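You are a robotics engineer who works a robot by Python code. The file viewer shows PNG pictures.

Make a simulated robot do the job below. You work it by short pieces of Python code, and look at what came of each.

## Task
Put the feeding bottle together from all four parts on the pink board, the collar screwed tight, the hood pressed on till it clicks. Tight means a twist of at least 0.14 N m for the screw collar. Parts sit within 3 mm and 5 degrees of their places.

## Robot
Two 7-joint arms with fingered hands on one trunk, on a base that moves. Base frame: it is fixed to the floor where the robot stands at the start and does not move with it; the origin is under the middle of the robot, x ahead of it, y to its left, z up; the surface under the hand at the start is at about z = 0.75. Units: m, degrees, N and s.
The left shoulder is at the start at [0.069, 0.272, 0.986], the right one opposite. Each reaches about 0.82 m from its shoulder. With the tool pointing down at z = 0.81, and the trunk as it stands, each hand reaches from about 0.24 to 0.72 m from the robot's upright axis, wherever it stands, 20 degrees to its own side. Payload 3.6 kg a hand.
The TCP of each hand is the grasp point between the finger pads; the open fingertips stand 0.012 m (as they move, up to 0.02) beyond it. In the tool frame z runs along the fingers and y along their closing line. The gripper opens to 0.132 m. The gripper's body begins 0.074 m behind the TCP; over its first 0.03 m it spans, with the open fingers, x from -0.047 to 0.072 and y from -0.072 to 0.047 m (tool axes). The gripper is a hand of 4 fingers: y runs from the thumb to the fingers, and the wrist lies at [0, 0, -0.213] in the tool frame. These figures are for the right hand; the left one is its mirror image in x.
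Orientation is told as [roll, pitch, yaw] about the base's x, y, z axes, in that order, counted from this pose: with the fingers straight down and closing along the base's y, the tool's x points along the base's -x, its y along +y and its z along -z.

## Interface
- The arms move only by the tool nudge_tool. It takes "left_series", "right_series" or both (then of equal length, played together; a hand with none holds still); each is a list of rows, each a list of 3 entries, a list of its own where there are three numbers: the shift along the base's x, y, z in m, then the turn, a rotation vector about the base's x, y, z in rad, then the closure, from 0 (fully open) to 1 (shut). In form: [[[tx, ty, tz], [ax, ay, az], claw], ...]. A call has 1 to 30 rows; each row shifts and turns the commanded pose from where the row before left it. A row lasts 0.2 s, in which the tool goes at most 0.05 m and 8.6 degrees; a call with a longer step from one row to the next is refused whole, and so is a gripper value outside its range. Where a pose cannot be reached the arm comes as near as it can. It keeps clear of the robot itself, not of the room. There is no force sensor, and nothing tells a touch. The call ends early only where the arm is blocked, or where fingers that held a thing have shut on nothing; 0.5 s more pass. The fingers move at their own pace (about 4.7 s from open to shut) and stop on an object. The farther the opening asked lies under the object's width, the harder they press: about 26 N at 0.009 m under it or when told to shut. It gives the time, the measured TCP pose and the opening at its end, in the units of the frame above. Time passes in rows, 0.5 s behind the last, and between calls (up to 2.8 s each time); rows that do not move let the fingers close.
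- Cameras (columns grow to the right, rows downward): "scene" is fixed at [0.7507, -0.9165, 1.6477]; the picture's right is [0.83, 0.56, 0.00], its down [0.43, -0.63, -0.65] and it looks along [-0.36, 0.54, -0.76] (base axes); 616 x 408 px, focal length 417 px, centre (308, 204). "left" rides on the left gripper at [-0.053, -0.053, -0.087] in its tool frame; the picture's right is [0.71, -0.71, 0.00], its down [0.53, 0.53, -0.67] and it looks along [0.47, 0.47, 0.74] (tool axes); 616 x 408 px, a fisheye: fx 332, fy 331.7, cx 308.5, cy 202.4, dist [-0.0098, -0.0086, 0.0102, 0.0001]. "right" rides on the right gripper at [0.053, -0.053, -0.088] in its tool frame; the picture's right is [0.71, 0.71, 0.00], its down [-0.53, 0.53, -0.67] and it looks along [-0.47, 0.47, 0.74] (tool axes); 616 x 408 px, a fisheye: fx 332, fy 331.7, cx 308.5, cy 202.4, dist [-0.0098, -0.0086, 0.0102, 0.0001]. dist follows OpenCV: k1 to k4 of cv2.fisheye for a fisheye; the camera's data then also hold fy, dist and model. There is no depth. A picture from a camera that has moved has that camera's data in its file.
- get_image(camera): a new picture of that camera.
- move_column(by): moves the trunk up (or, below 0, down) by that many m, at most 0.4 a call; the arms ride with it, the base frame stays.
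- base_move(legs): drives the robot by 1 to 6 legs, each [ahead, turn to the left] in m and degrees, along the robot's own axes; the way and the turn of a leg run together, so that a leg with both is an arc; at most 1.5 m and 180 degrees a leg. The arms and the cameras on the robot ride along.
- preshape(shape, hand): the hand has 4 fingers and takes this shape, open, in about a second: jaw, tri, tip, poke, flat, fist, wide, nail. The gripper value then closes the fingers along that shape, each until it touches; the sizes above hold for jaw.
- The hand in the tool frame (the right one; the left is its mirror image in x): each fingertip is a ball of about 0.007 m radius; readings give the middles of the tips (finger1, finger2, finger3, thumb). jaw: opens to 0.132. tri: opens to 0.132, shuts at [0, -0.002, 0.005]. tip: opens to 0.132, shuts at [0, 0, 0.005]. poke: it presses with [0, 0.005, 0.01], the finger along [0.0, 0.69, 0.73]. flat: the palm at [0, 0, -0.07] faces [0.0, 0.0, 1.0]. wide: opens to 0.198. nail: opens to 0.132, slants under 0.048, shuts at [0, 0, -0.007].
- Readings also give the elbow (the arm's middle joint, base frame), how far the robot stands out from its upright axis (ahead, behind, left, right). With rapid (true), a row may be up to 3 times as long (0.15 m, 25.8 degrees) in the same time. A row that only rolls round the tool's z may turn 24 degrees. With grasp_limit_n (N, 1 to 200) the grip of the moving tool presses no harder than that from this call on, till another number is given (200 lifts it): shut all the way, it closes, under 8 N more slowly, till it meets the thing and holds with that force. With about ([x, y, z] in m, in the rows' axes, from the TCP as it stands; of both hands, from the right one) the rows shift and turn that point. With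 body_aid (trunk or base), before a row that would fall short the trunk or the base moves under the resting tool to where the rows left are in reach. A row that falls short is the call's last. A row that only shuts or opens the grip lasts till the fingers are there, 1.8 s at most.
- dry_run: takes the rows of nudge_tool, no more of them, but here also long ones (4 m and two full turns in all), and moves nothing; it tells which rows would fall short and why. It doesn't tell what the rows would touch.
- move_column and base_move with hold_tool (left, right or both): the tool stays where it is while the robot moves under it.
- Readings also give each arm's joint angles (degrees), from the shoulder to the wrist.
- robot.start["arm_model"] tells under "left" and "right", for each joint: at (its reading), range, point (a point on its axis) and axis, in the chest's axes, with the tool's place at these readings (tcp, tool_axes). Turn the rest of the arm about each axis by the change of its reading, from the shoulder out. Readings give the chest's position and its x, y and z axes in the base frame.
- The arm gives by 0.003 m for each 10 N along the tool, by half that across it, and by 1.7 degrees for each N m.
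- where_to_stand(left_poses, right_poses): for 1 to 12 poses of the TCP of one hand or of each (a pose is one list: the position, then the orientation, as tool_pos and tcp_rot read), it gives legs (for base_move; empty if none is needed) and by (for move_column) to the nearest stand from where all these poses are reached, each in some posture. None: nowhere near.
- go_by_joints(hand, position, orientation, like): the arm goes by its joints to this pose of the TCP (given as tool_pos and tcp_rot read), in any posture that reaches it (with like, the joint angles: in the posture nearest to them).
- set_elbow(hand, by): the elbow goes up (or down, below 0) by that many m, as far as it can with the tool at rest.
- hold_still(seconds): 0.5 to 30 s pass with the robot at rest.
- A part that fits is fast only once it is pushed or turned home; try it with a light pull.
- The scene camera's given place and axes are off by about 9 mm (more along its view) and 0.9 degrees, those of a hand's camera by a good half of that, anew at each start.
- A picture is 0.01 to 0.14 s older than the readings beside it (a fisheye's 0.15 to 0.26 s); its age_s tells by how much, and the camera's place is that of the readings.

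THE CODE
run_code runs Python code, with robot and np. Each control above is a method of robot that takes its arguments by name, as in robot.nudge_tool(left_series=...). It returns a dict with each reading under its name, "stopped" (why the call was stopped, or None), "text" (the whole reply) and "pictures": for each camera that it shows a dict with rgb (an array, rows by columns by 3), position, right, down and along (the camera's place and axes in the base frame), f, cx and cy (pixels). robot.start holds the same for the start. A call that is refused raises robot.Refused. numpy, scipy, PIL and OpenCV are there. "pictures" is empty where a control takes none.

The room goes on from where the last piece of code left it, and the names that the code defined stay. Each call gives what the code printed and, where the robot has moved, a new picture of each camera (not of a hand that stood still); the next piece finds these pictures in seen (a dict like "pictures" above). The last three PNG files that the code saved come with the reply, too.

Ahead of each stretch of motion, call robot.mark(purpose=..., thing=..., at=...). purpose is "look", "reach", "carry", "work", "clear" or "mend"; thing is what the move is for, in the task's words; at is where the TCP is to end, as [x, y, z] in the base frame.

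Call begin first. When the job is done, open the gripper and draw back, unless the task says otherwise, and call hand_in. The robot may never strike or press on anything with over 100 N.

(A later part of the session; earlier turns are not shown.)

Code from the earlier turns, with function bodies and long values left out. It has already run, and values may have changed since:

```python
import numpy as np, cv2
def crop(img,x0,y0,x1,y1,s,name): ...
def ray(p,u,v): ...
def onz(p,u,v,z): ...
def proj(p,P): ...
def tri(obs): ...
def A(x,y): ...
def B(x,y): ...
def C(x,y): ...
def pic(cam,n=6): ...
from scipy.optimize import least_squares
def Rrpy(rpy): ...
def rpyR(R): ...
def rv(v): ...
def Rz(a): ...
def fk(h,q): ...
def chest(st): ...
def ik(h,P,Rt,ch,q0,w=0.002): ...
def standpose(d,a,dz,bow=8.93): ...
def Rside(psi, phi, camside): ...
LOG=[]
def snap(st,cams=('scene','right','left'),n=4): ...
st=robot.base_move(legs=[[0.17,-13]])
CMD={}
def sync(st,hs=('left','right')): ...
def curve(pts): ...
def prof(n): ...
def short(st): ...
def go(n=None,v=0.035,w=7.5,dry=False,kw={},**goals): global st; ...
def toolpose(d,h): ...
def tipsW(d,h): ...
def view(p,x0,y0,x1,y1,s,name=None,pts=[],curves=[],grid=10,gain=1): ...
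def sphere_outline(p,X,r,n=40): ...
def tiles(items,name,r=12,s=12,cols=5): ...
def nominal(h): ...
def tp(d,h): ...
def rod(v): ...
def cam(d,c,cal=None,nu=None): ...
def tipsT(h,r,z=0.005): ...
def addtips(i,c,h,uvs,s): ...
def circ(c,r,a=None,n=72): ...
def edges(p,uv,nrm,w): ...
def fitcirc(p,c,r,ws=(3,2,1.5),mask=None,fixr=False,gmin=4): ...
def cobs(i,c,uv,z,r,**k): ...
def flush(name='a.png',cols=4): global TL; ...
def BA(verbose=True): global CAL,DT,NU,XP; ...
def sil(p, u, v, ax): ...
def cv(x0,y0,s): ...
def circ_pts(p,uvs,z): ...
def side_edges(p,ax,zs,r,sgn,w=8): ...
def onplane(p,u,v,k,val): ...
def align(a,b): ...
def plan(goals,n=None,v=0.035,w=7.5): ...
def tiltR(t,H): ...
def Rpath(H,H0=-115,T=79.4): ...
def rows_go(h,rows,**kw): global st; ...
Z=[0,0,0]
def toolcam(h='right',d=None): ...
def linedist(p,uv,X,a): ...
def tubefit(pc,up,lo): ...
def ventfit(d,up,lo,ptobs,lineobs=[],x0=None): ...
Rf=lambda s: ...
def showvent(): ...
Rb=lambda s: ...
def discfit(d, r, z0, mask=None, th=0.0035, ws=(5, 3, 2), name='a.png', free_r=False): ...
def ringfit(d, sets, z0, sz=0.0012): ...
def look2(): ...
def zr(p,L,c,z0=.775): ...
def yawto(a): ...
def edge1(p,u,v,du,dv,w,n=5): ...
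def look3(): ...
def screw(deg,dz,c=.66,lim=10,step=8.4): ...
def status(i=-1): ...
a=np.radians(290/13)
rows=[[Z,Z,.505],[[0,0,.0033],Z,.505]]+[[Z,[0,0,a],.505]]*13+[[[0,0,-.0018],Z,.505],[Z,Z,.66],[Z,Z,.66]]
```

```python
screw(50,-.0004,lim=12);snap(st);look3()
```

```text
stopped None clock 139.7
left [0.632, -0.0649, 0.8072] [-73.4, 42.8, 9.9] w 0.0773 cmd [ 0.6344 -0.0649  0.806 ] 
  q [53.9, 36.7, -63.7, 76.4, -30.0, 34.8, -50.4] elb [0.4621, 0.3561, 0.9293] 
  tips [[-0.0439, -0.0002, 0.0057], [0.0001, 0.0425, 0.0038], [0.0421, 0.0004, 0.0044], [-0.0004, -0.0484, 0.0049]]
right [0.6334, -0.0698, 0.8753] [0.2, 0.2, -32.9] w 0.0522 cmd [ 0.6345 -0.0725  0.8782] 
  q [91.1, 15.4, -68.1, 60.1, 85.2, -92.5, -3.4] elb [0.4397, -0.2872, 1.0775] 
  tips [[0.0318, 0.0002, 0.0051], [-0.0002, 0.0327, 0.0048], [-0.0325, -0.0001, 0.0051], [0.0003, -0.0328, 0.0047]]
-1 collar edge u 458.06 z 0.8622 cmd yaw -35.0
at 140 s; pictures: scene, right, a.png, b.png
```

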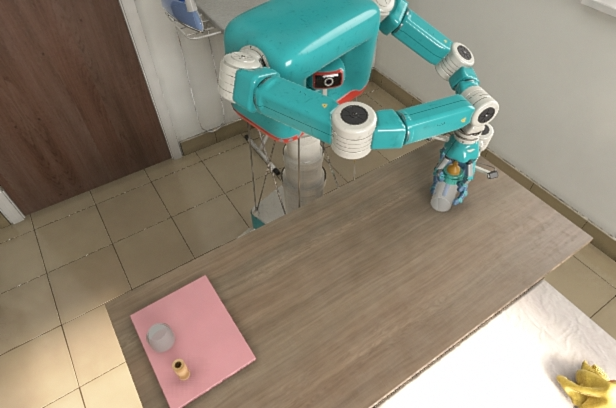

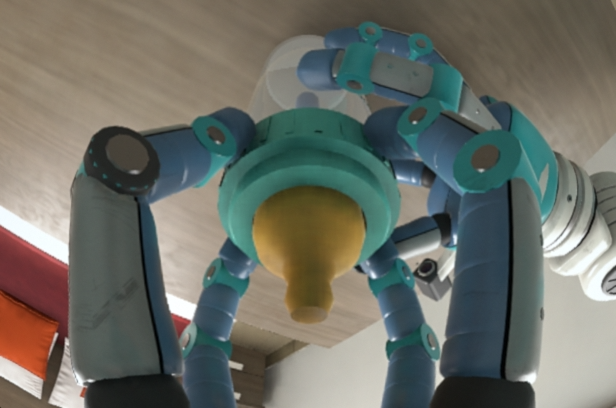

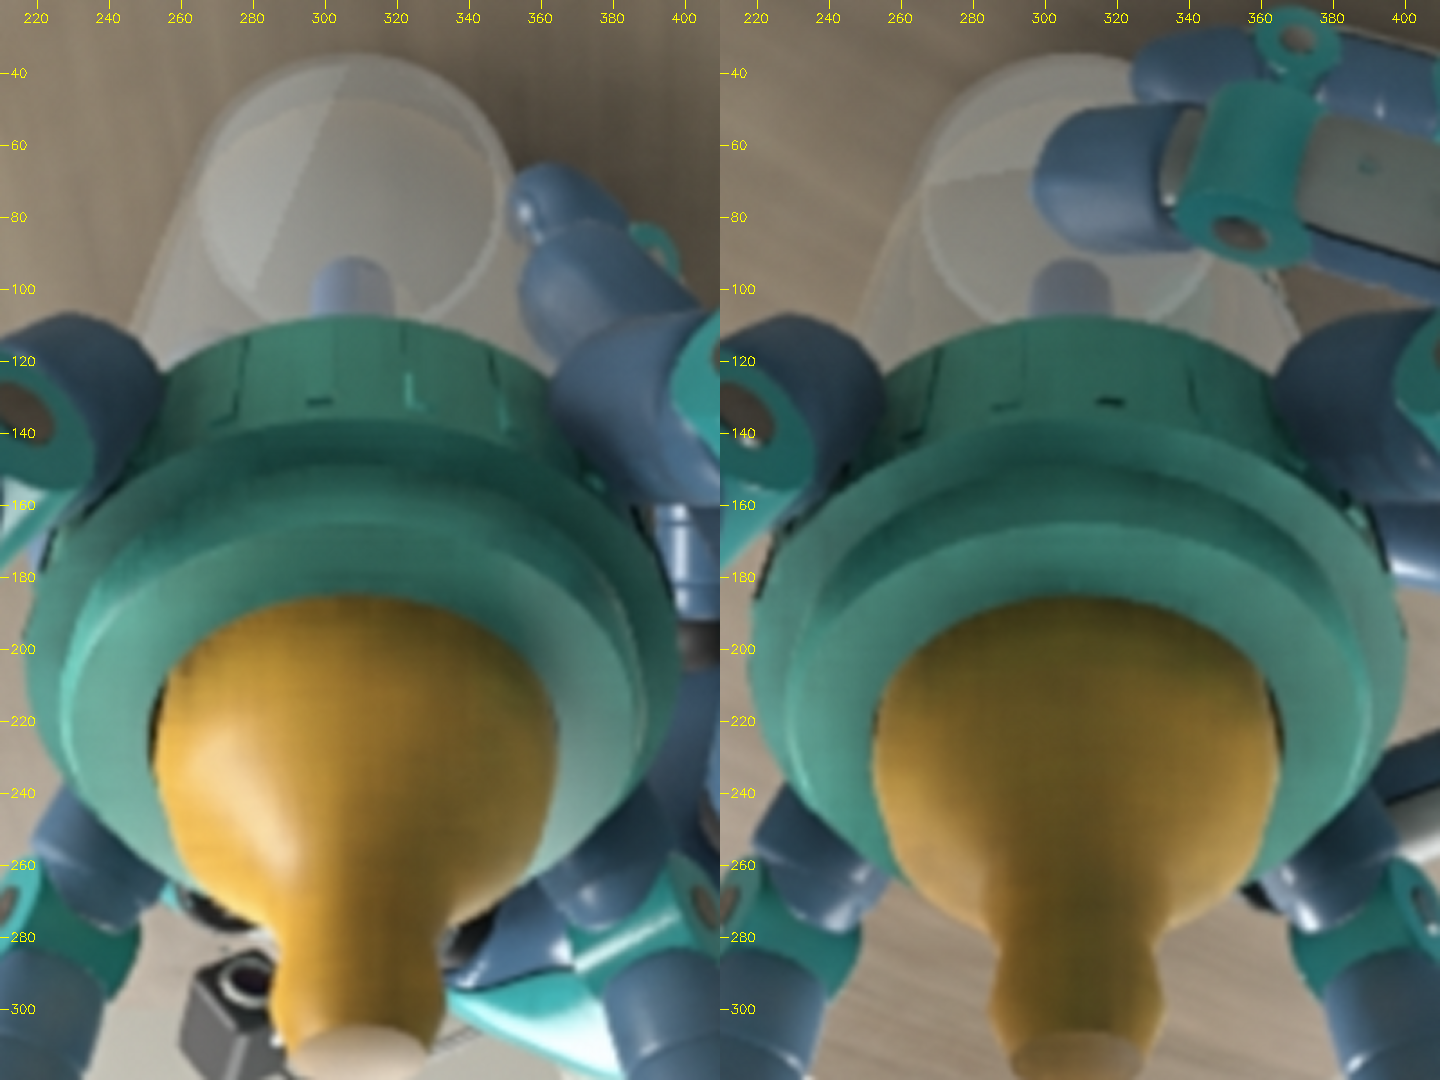

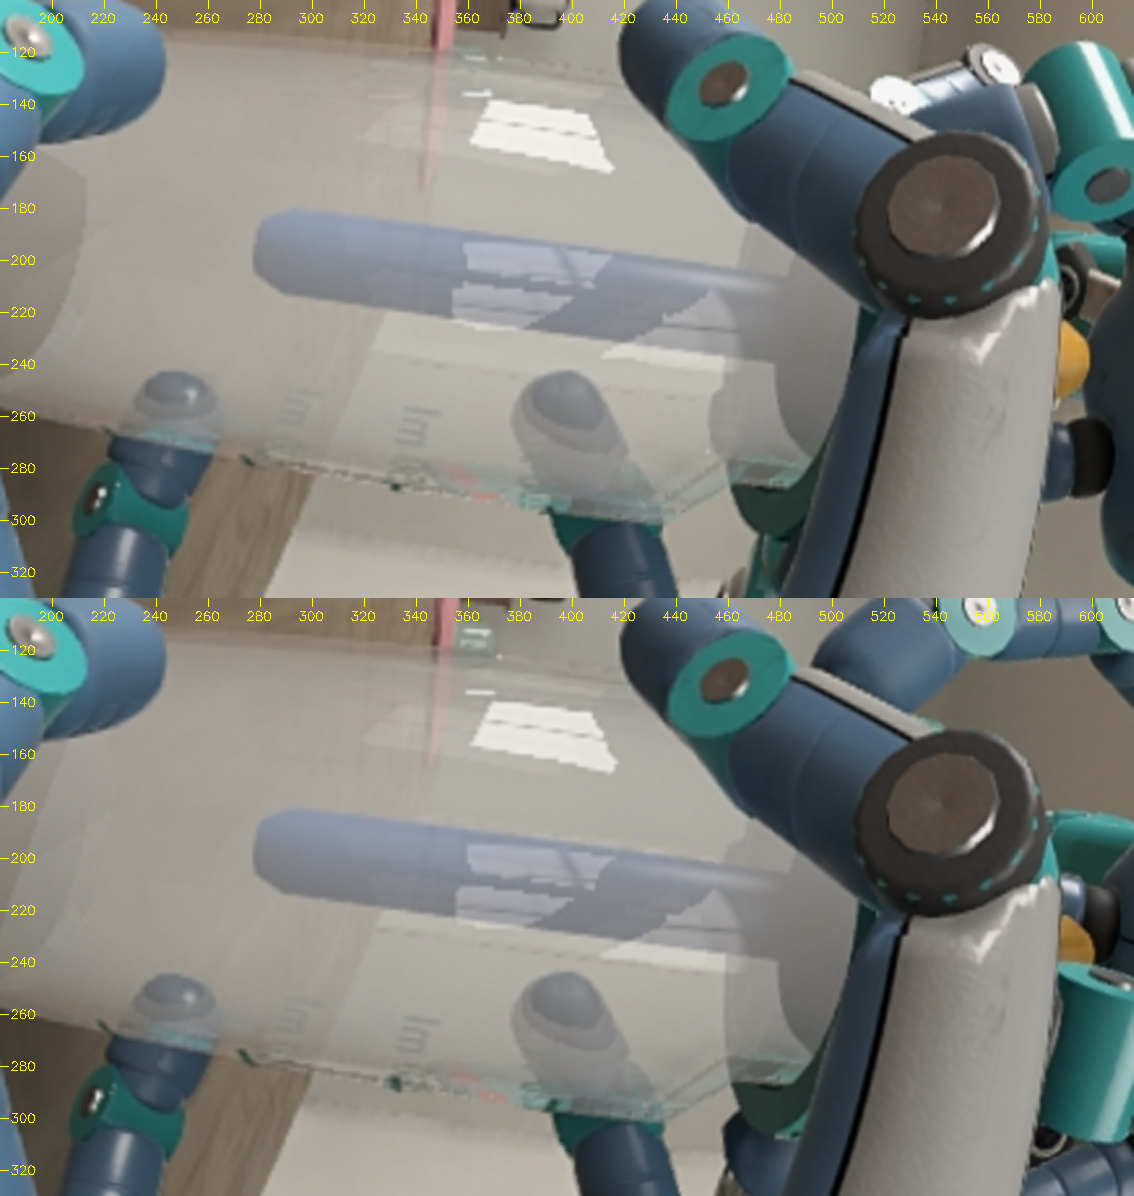

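```python
HD=np.array([0.2765,-0.789,0.7588])
go(right=dict(P=[HD[0],HD[1],0.84],R=Rrpy([0,0,-90]) if Rrpy.__code__.co_argcount==1 else Rrpy(0,0,-90),c=.44,via=[[0.6345,-0.0725,0.95],[0.60,-0.14,0.96],[0.30,-0.74,0.88]]),dry=True)
```

```text
28 rows every row is in reach
right fingertips at the last pose, as now bent (base frame): [[0.276, -0.756, 0.831], [0.308, -0.788, 0.831], [0.276, -0.821, 0.831], [0.243, -0.788, 0.831]]
at 140 s; pictures: scene
```

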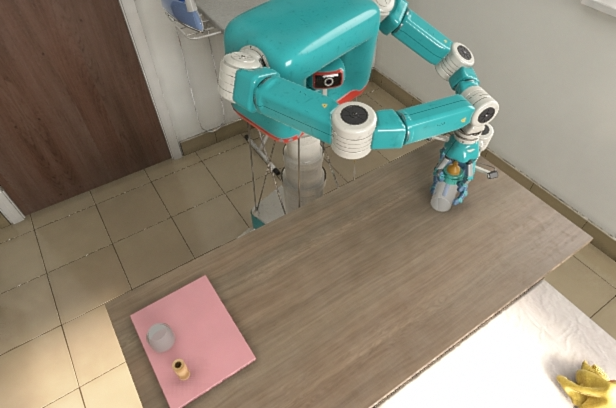

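```python
R90=Rz(-55)@CMD['right']['R'];print(rpyR(R90))
g=dict(P=[HD[0],HD[1],0.835],R=R90,c=.42,via=[[0.6345,-0.0725,0.92],[0.6345,-0.0725,0.965],[0.60,-0.14,0.97],[0.285,-0.77,0.885]])
rows,G=plan({'right':g},None,.04,7.5)
X=CMD['right']['P']+np.cumsum([r[0] for r in rows['right_series']],0);print(len(X));print(X[:8],X[-5:])
robot.mark(purpose="clear",thing="screw collar",at=[0.6345,-0.0725,0.95])
rows_go('right',[[Z,Z,.505]],grasp_limit_n=12)
robot.mark(purpose="reach",thing="hood",at=[HD[0],HD[1],0.79])
go(right=g,v=.04,kw=dict(grasp_limit_n=12));d=snap(st)
p=cam(d,'right');print(tp(d,'right')[0])
view(p,220,30,400,200,6,'a.png',curves=[proj(p,circ(HD,.0275)),proj(p,circ(HD+[0,0,.043],.022))])
view(d['left'],300,100,616,330,4,'b.png',grid=20)
view(d['scene'],420,135,490,220,10,'c.png')
```

```text
[  0.   0. -90.]
26
[[ 0.6345 -0.0725  0.8879]
 [ 0.6345 -0.0725  0.9074]
 [ 0.6345 -0.0725  0.9367]
 [ 0.625  -0.091   0.9649]
 [ 0.6075 -0.1256  0.9671]
 [ 0.59   -0.1603  0.9641]
 [ 0.5726 -0.195   0.9605]
 [ 0.5552 -0.2297  0.9565]] [[ 0.314  -0.7127  0.8782]
 [ 0.2975 -0.746   0.8664]
 [ 0.2857 -0.7699  0.8545]
 [ 0.2788 -0.784   0.843 ]
 [ 0.2765 -0.789   0.835 ]]
stopped None clock 141.8
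left [0.6345, -0.065, 0.8067] [-73.6, 43.1, 11.6] w 0.0767 cmd [ 0.6344 -0.0649  0.806 ] 
  q [53.3, 37.1, -63.6, 77.8, -30.1, 32.3, -50.0] elb [0.4563, 0.3624, 0.9261] 
  tips [[-0.0439, -0.0002, 0.0057], [0.0001, 0.0425, 0.0038], [0.0421, 0.0004, 0.0044], [-0.0004, -0.0484, 0.0049]]
right [0.6333, -0.0703, 0.8756] [0.3, 0.1, -34.7] w 0.0653 cmd [ 0.6345 -0.0725  0.8782] 
  q [91.1, 15.5, -68.1, 60.4, 85.1, -92.5, -1.6] elb [0.4397, -0.2872, 1.0775] 
  tips [[0.0392, -0.0001, 0.0045], [0.0007, 0.0388, 0.0053], [-0.0387, 0.0, 0.0056], [-0.0007, -0.0386, 0.0053]]
stopped None clock 147.5
left [0.6345, -0.0645, 0.8067] [-73.6, 43.1, 11.6] w 0.0766 cmd [ 0.6344 -0.0649  0.806 ] 
  q [53.3, 37.1, -63.5, 77.7, -30.1, 32.3, -50.0] elb [0.4578, 0.3632, 0.9282] 
  tips [[-0.0439, -0.0002, 0.0057], [0.0001, 0.0425, 0.0038], [0.0421, 0.0004, 0.0044], [-0.0004, -0.0484, 0.0049]]
right [0.2754, -0.7865, 0.8317] [-0.2, 0.3, -89.7] w 0.075 cmd [ 0.2765 -0.789   0.835 ] 
  q [36.0, 108.3, -70.8, 68.7, 124.2, -64.4, -43.9] elb [0.1007, -0.5883, 1.1583] 
  tips [[0.0452, -0.0007, 0.0051], [0.0007, 0.0436, 0.0045], [-0.0443, 0.0001, 0.0048], [0.0007, -0.0439, 0.005]]
[ 0.2751 -0.7871  0.8322]
at 147 s; pictures: scene, right, a.png, b.png, c.png
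```

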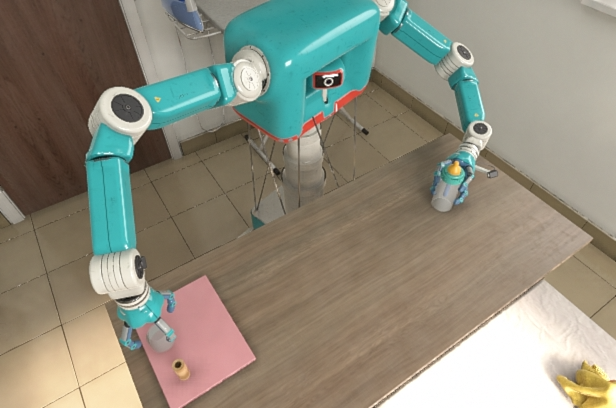

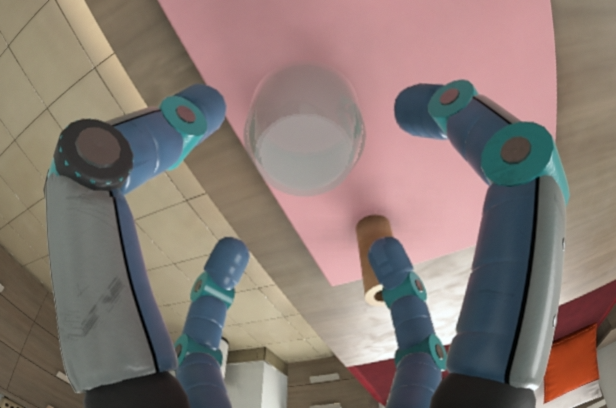

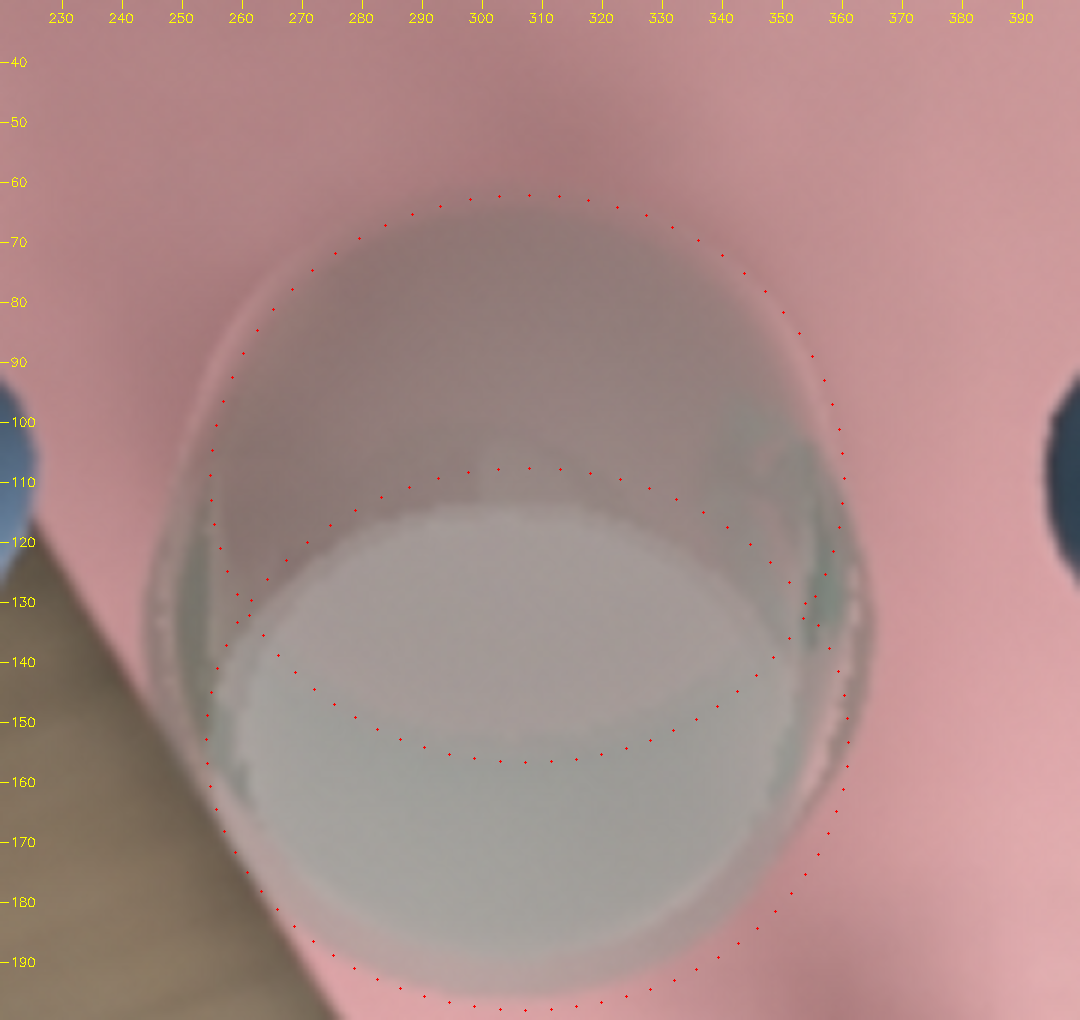

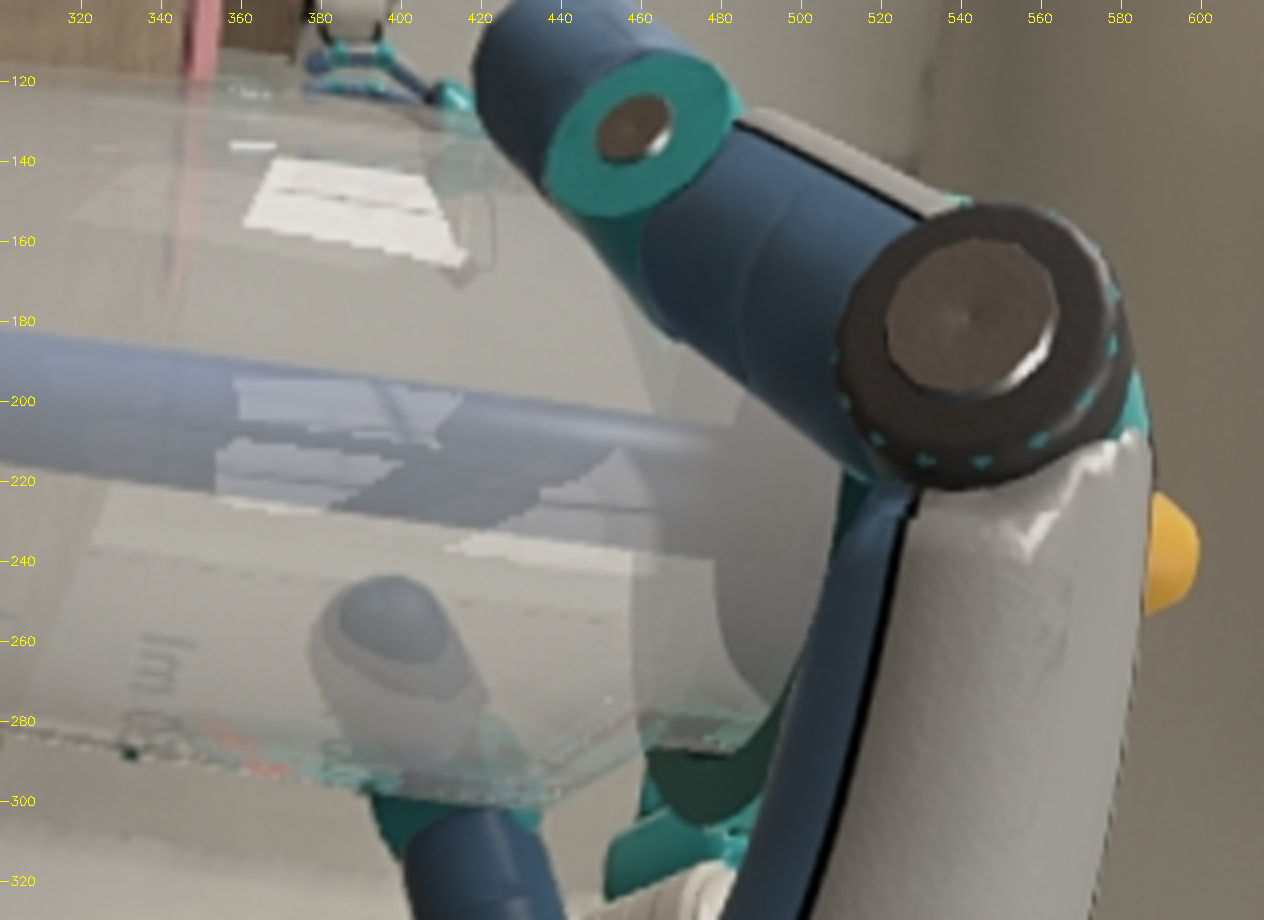

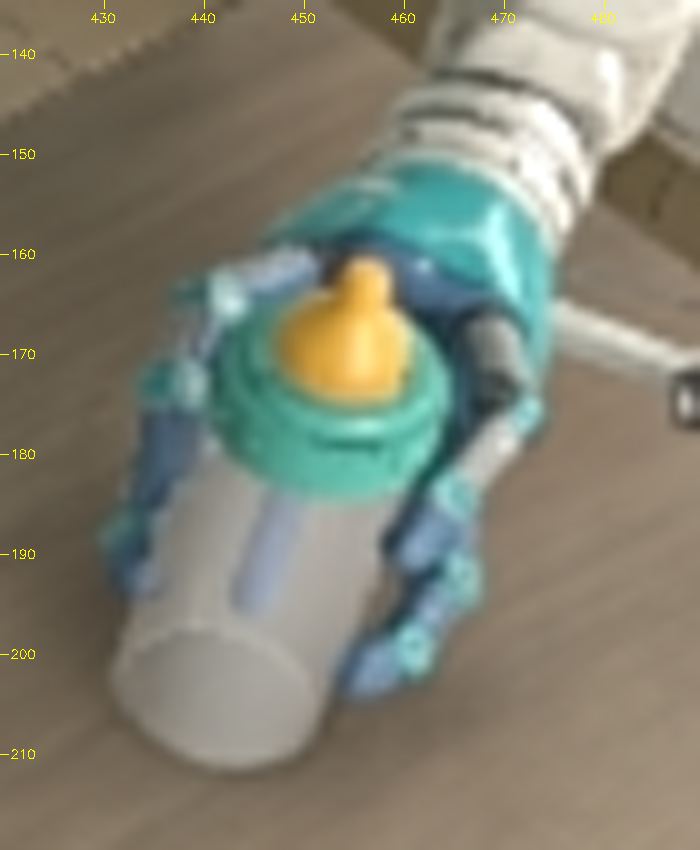

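```python
d=LOG[-1];p=cam(d,'right');C=cv(220,30,6)
S=[C(*q) for q in [(142,620),(148,690),(170,490),(198,390),(245,295),(876,620),(862,530),(867,710),(830,800),(760,890),(680,958),(520,997),(400,980),(520,200),(800,325)]]
from scipy.spatial import ConvexHull
def outline(p,x):
    c=np.array([x[0],x[1],.7588])
    Q=np.vstack([proj(p,circ(c,x[2],n=120)),proj(p,circ(c+[0,0,x[3]],x[2],n=120)),proj(p,circ(c+[0,0,x[4]],x[5],n=120))]);return Q,ConvexHull(Q)
def f(x):
    Q,H=outline(p,x);E=H.equations
    return [ (E[:,:2]@np.array(s)+E[:,2]).max()/.5 for s in S]+[(x[4]-.043)/.002]
s=least_squares(f,[HD[0],HD[1],.0275,.03,.043,.021],x_scale=.001,diff_step=1e-4);print(s.x,np.round(s.fun,1));xh=s.x
Q,H=outline(p,xh)
view(p,220,30,400,210,6,'a.png',curves=[Q],gain=2)
ps=cam(LOG[-2],'scene');Q,H=outline(ps,xh)
view(ps,135,312,195,362,16,'b.png',curves=[Q[::3]])
print(tp(d,'right')[0],CMD['right']['P'])
```

```text
[ 0.2758 -0.7902  0.0283  0.0252  0.0399  0.0229] [-1.4  0.2 -1.8  1.3  4.  -1.6 -2.   0.9  2.  -1.7  0.6  0.1 -0.4 -3.4
  3.9 -1.6]
[ 0.2751 -0.7871  0.8322] [ 0.2765 -0.789   0.835 ]
at 147 s; pictures: a.png, b.png
```

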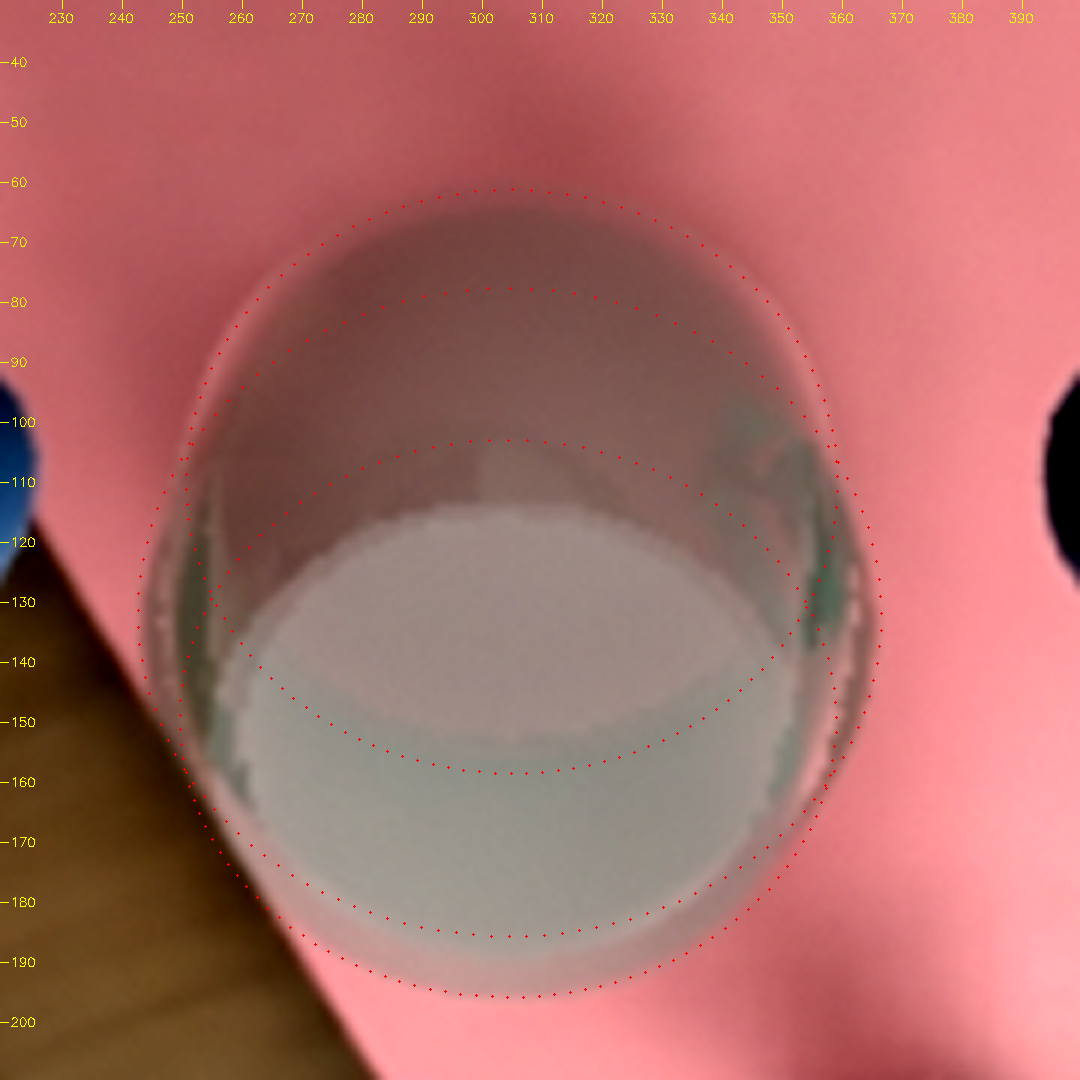

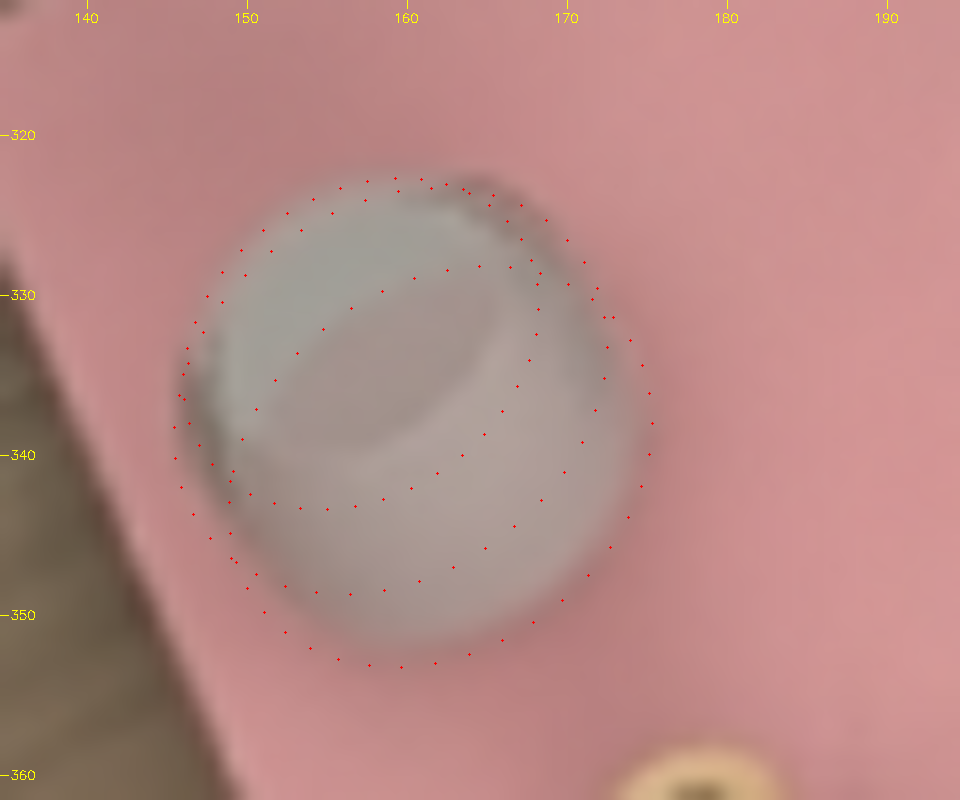

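```python
CMD['right']['P']=CMD['right']['P']+np.array([-.0011,.0018,-.0027])
robot.mark(purpose="reach",thing="hood",at=[0.2757,-0.790,0.782])
go(right=dict(P=[0.2757,-0.790,0.782],c=.47),v=.016,kw=dict(grasp_limit_n=12))
rows_go('right',[[Z,Z,.69],[Z,Z,.69]],grasp_limit_n=12)
d=snap(st);p=cam(d,'right');print(tp(d,'right')[0])
xh2=np.array([.2757,-.790,.0275,.026,.042,.021]);Q,H=outline(p,xh2)
view(p,190,70,430,300,4.5,'a.png',curves=[Q[::2]],grid=20)
view(d['scene'],110,280,210,390,9,'b.png')
```

```text
stopped None clock 149.0
left [0.6353, -0.0646, 0.8082] [-73.5, 43.1, 11.6] w 0.0766 cmd [ 0.6344 -0.0649  0.806 ] 
  q [53.3, 37.2, -63.6, 77.7, -30.1, 32.4, -50.0] elb [0.4584, 0.3633, 0.9266] 
  tips [[-0.0439, -0.0002, 0.0057], [0.0001, 0.0425, 0.0038], [0.0428, 0.0002, 0.005], [-0.0004, -0.0484, 0.0049]]
right [0.2754, -0.791, 0.7811] [-0.2, 0.3, -89.7] w 0.0698 cmd [ 0.2757 -0.79    0.782 ] 
  q [32.9, 102.8, -72.0, 65.4, 124.8, -59.4, -45.1] elb [0.1117, -0.5924, 1.1279] 
  tips [[0.0419, -0.0001, 0.0048], [-0.0001, 0.0428, 0.0053], [-0.042, -0.0004, 0.0048], [-0.0002, -0.0402, 0.0044]]
stopped None clock 150.5
left [0.6353, -0.0646, 0.8082] [-73.5, 43.1, 11.6] w 0.0766 cmd [ 0.6344 -0.0649  0.806 ] 
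  q [53.3, 37.2, -63.6, 77.7, -30.1, 32.4, -50.0] elb [0.4584, 0.3633, 0.9266] 
  tips [[-0.0439, -0.0002, 0.0057], [0.0001, 0.0425, 0.0038], [0.0428, 0.0002, 0.005], [-0.0004, -0.0484, 0.0049]]
right [0.2753, -0.791, 0.7812] [-0.2, 0.3, -89.7] w 0.0517 cmd [ 0.2757 -0.79    0.782 ] 
  q [32.9, 102.8, -72.0, 65.4, 124.8, -59.4, -45.1] elb [0.1117, -0.5924, 1.1279] 
  tips [[0.0323, -0.0006, 0.005], [0.0, 0.0316, 0.0051], [-0.0305, 0.0005, 0.0034], [0.0001, -0.0304, 0.0048]]
[ 0.2748 -0.7905  0.7814]
at 150 s; pictures: scene, right, a.png, b.png
```

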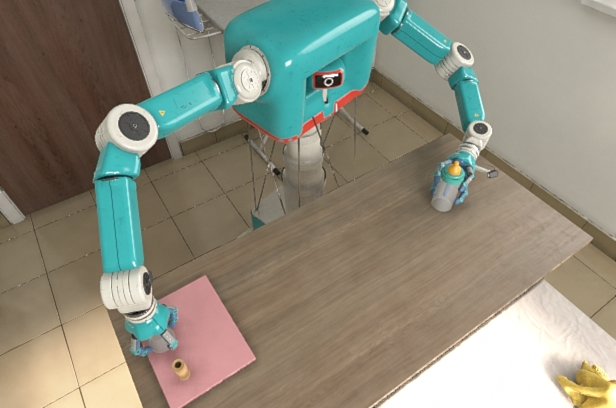

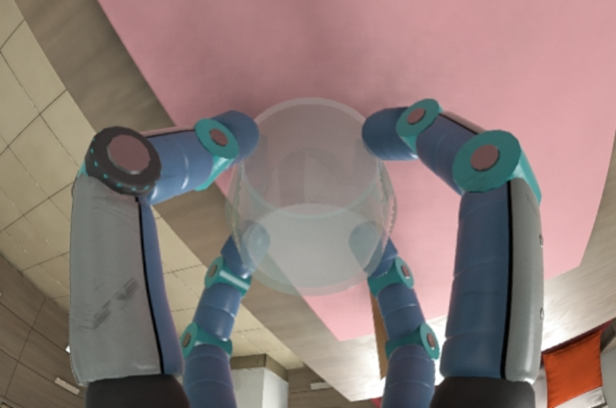

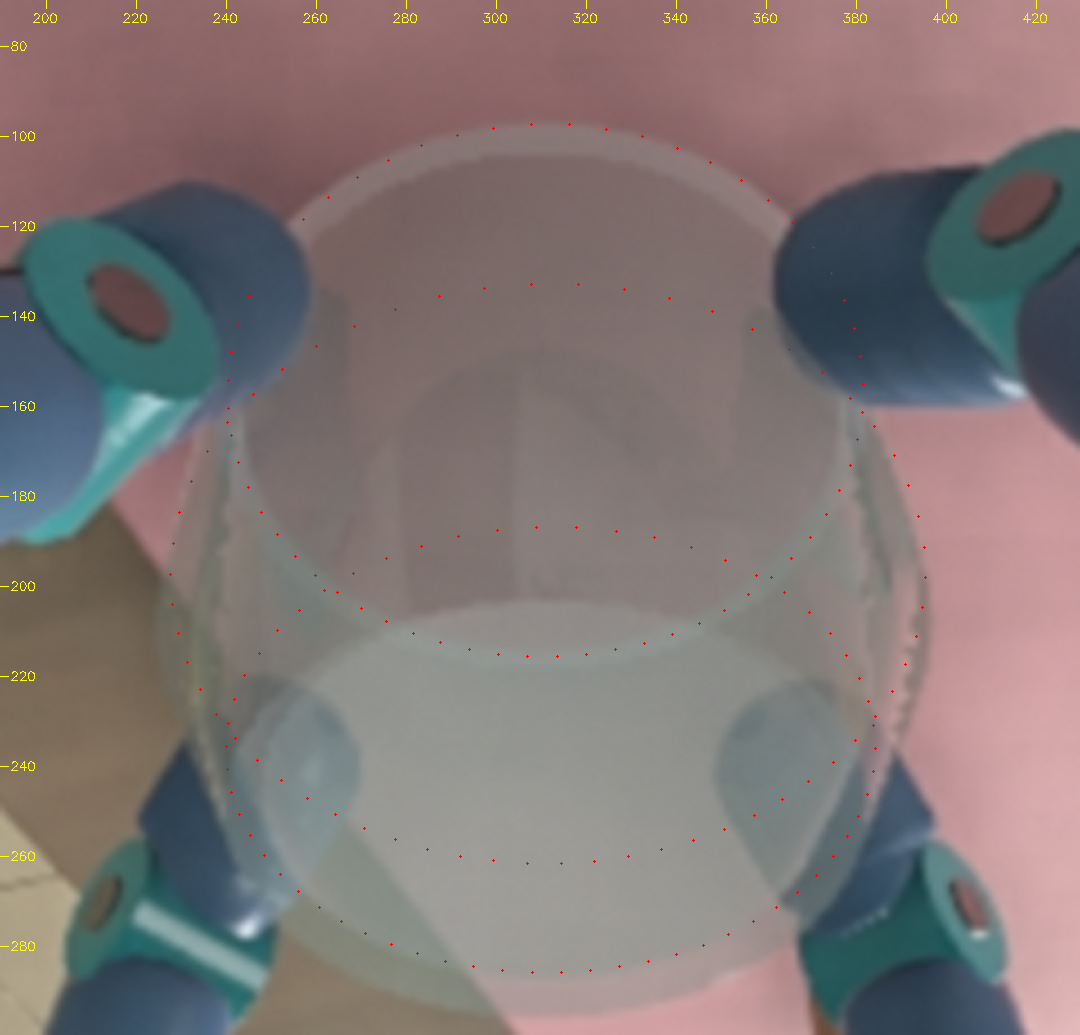

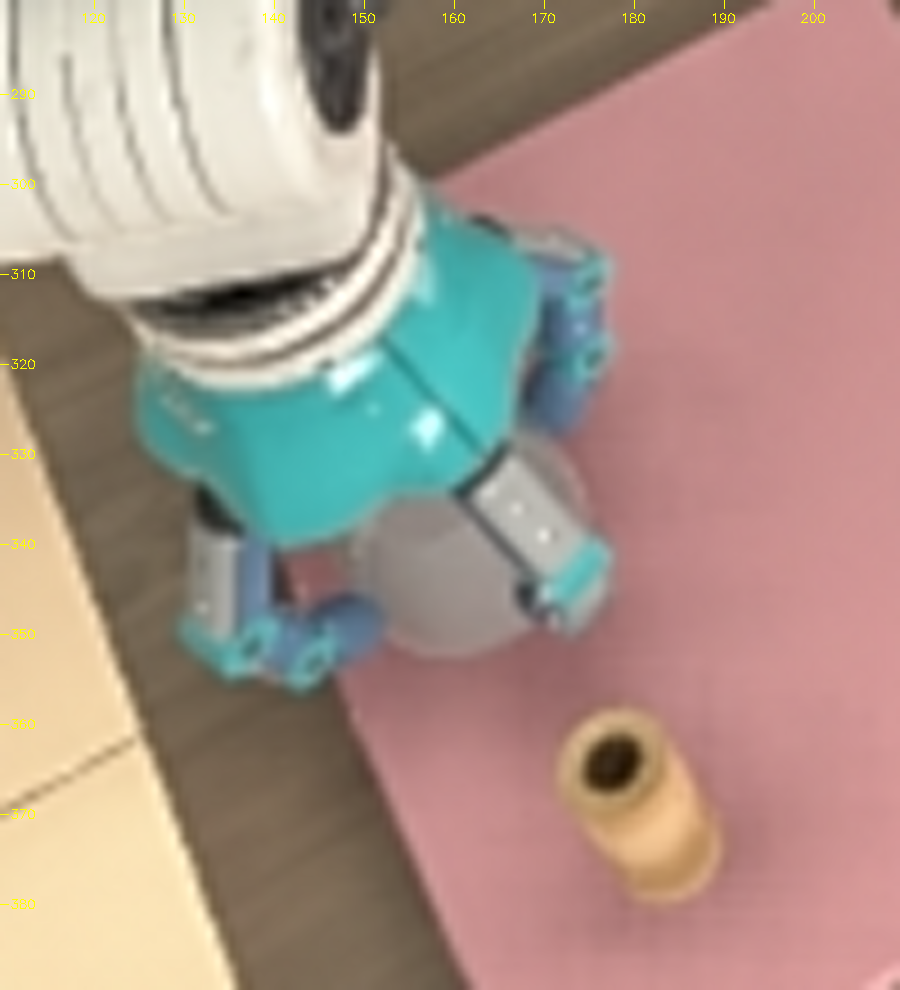

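```python
g=dict(P=[0.634,-0.071,0.93],c=.69,via=[[0.2757,-0.790,0.82],[0.2757,-0.790,0.87],[0.32,-0.70,0.91],[0.60,-0.14,0.975],[0.634,-0.071,0.975],[0.634,-0.071,0.955]])
rows,G=plan({'right':g},None,.04,7.5)
X=CMD['right']['P']+np.cumsum([r[0] for r in rows['right_series']],0);print(len(X));print(X[:6],X[-7:])
robot.mark(purpose="carry",thing="hood",at=[0.634,-0.071,0.908])
go(right=g,v=.04,kw=dict(grasp_limit_n=12));d=snap(st);look2()
```

```text
27
[[ 0.2757 -0.79    0.7917]
 [ 0.2757 -0.79    0.8111]
 [ 0.2757 -0.79    0.8402]
 [ 0.2834 -0.7743  0.8728]
 [ 0.2986 -0.7435  0.8906]
 [ 0.3153 -0.7099  0.9003]] [[ 0.5736 -0.1926  0.9678]
 [ 0.5909 -0.158   0.9712]
 [ 0.6082 -0.1233  0.9741]
 [ 0.6253 -0.0886  0.9742]
 [ 0.634  -0.071   0.9591]
 [ 0.634  -0.071   0.9397]
 [ 0.634  -0.071   0.93  ]]
stopped None clock 156.4
left [0.6354, -0.0645, 0.8082] [-73.5, 43.1, 11.7] w 0.0771 cmd [ 0.6344 -0.0649  0.806 ] 
  q [53.2, 37.0, -63.6, 77.5, -30.1, 32.4, -50.1] elb [0.4572, 0.3625, 0.9282] 
  tips [[-0.0439, -0.0002, 0.0057], [0.0001, 0.0431, 0.0056], [0.0428, 0.0002, 0.005], [-0.0004, -0.0484, 0.0049]]
right [0.6355, -0.0708, 0.9298] [-0.2, 0.3, -89.7] w 0.0517 cmd [ 0.634 -0.071  0.93 ] 
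  q [96.4, 16.5, -66.9, 58.6, 89.2, -96.1, 52.7] elb [0.4399, -0.2809, 1.1109] 
  tips [[0.0323, -0.0006, 0.005], [0.0, 0.0316, 0.0051], [-0.0305, 0.0005, 0.0034], [0.0001, -0.0304, 0.0048]]
52 [ 0.635  -0.0708  0.9295]
at 156 s; pictures: scene, right, a.png, b.png, c.png
```

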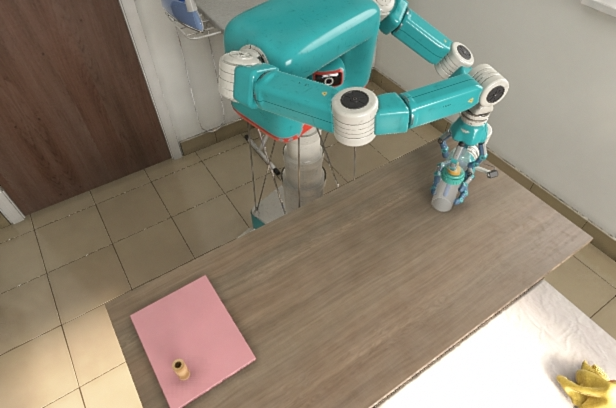

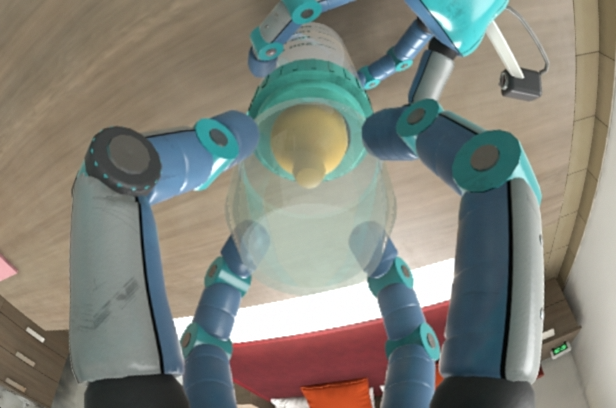

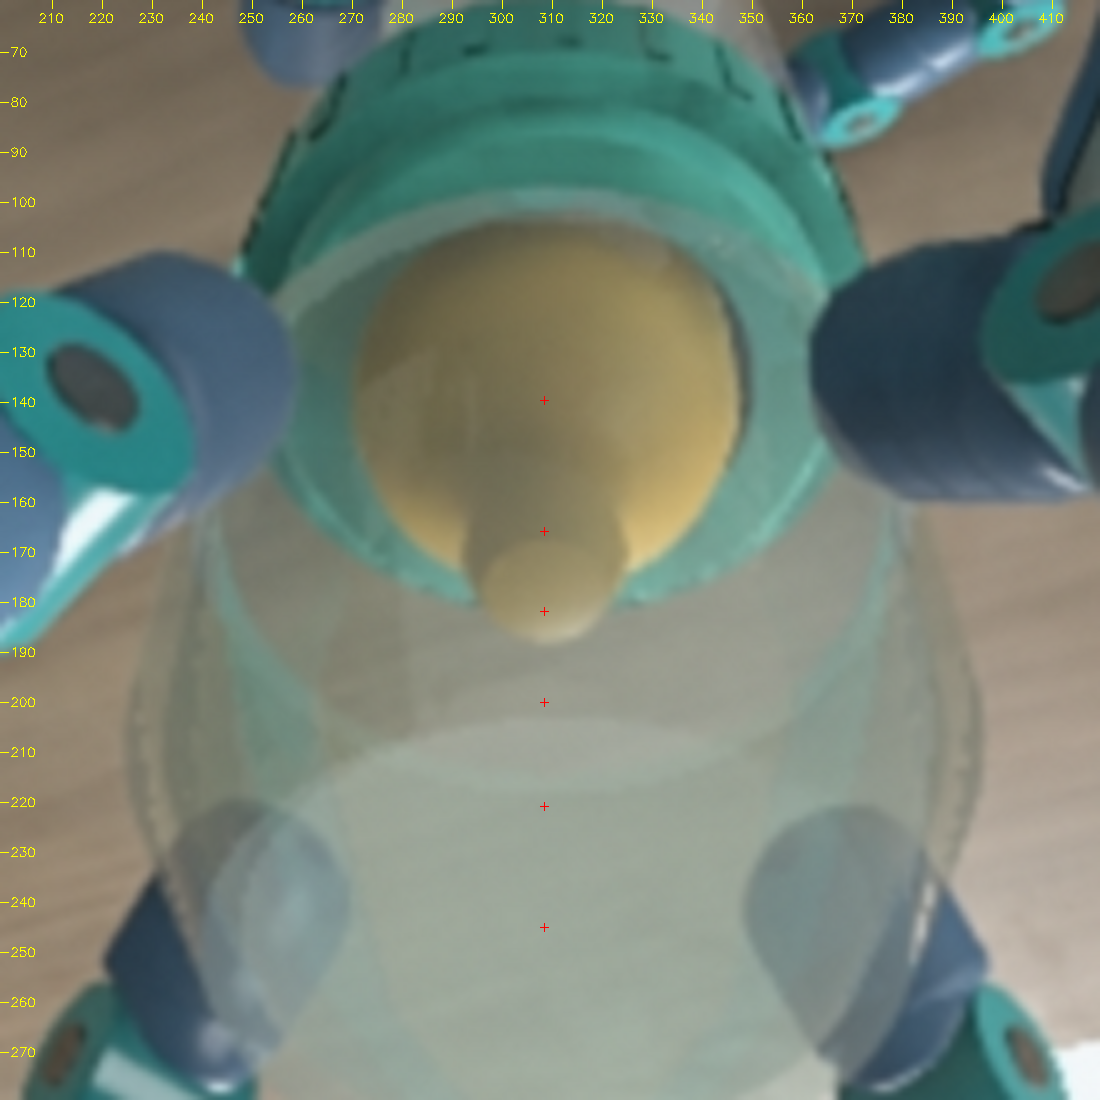

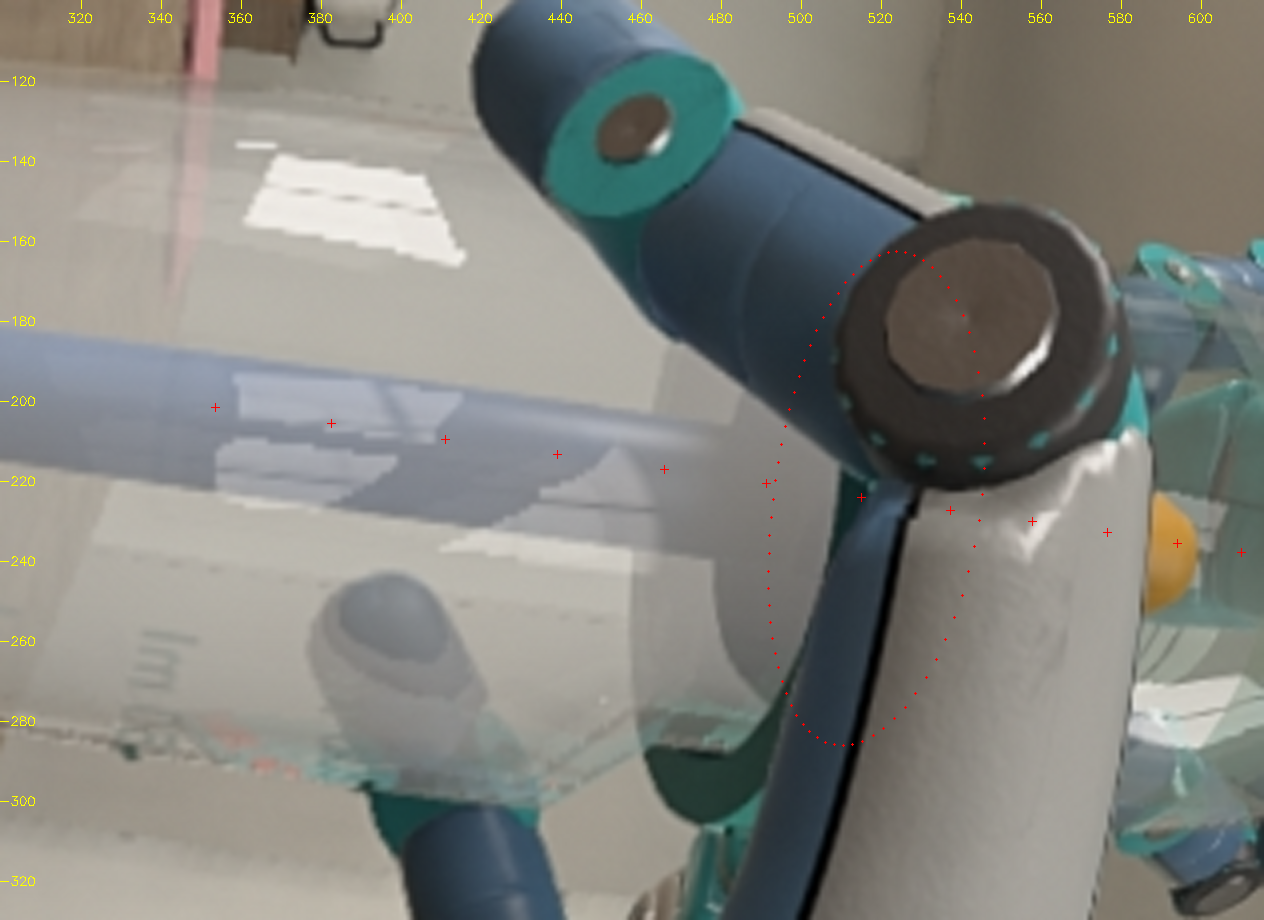

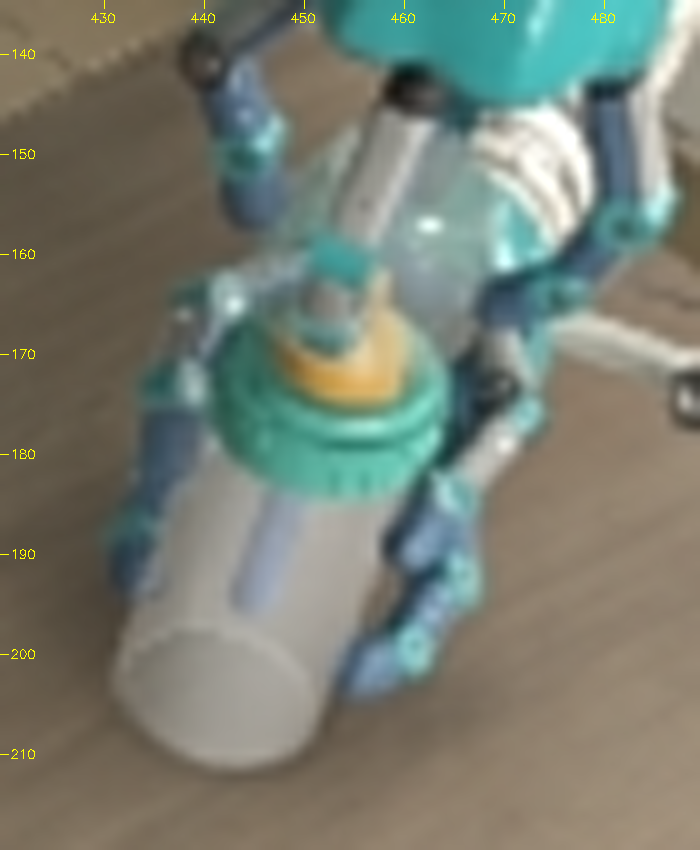

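```python
C=cv(190,70,4.5)
wh=ringfit(LOG[51],[(.0275,0,[C(*q) for q in [(545,124),(400,147),(300,208),(680,147),(785,212),(226,410),(862,410)]]),(.0259,0,[C(*q) for q in [(545,153),(245,440),(840,440),(545,651)]])],.0226)
# collar while gripped (snap 45): centre and profile
C=cv(210,20,3.6)
w45=ringfit(LOG[45],[(.029,.007,[C(x-720,y) for x,y in [(1080,412),(748,650),(1410,650)]]),(.0255,.007,[C(1080-720,460)]),(.0172,0,[C(x-720,y) for x,y in [(1080,591),(870,740),(1285,735)]])],-.01)
C=cv(200,60,5)
w52=ringfit(LOG[52],[(.029,.007,[C(x,y) for x,y in [(555,52)]]),(.0255,.007,[C(555,93)]),(.0172,0,[C(x,y) for x,y in [(352,400),(751,390),(552,220)]])],.0445)
pc=toolcam()
def collar_curves(pc,c): return [proj(pc,circ(c+[0,0,dz],r)) for r,dz in [(.029,.007),(.029,.023),(.0255,.007),(.0172,0),(.0235,0)]]
c45=tp(LOG[45],'right')[1].T@w45;c52=tp(LOG[52],'right')[1].T@w52;ch=tp(LOG[51],'right')[1].T@wh
view(LOG[45]['right'],200,90,420,310,5,'a.png',curves=collar_curves(pc,c45),gain=1.5)
view(LOG[52]['right'],230,45,390,225,7,'b.png',curves=collar_curves(pc,c52)+[proj(pc,circ(ch,.0275))],gain=1.5)
print(tp(LOG[45],'right')[0]+w45,tp(LOG[52],'right')[0]+w52,tp(LOG[52],'right')[0]+wh)
```

```text
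tool [0.0006 0.0004 0.0211] world [ 0.0003  0.0007 -0.0211] [-1.3  0.   1.6  2.2  0.8  1.  -1.6 -0.6 -3.2 -0.5 -0.4  1.3]
tool [ 0.0001  0.0002 -0.0142] world [0.0002 0.0002 0.0142] [-3.5 -0.3  1.   1.6 -2.8  2.3  1.   0.4]
tool [-0.0001  0.001   0.0421] world [ 0.0009  0.0001 -0.0421] [-2.   1.1  0.4  1.   1.  -1.5]
[ 0.6328 -0.0705  0.8907] [ 0.6359 -0.0707  0.8874] [ 0.6353 -0.07    0.9084]
at 156 s; pictures: a.png, b.png
```

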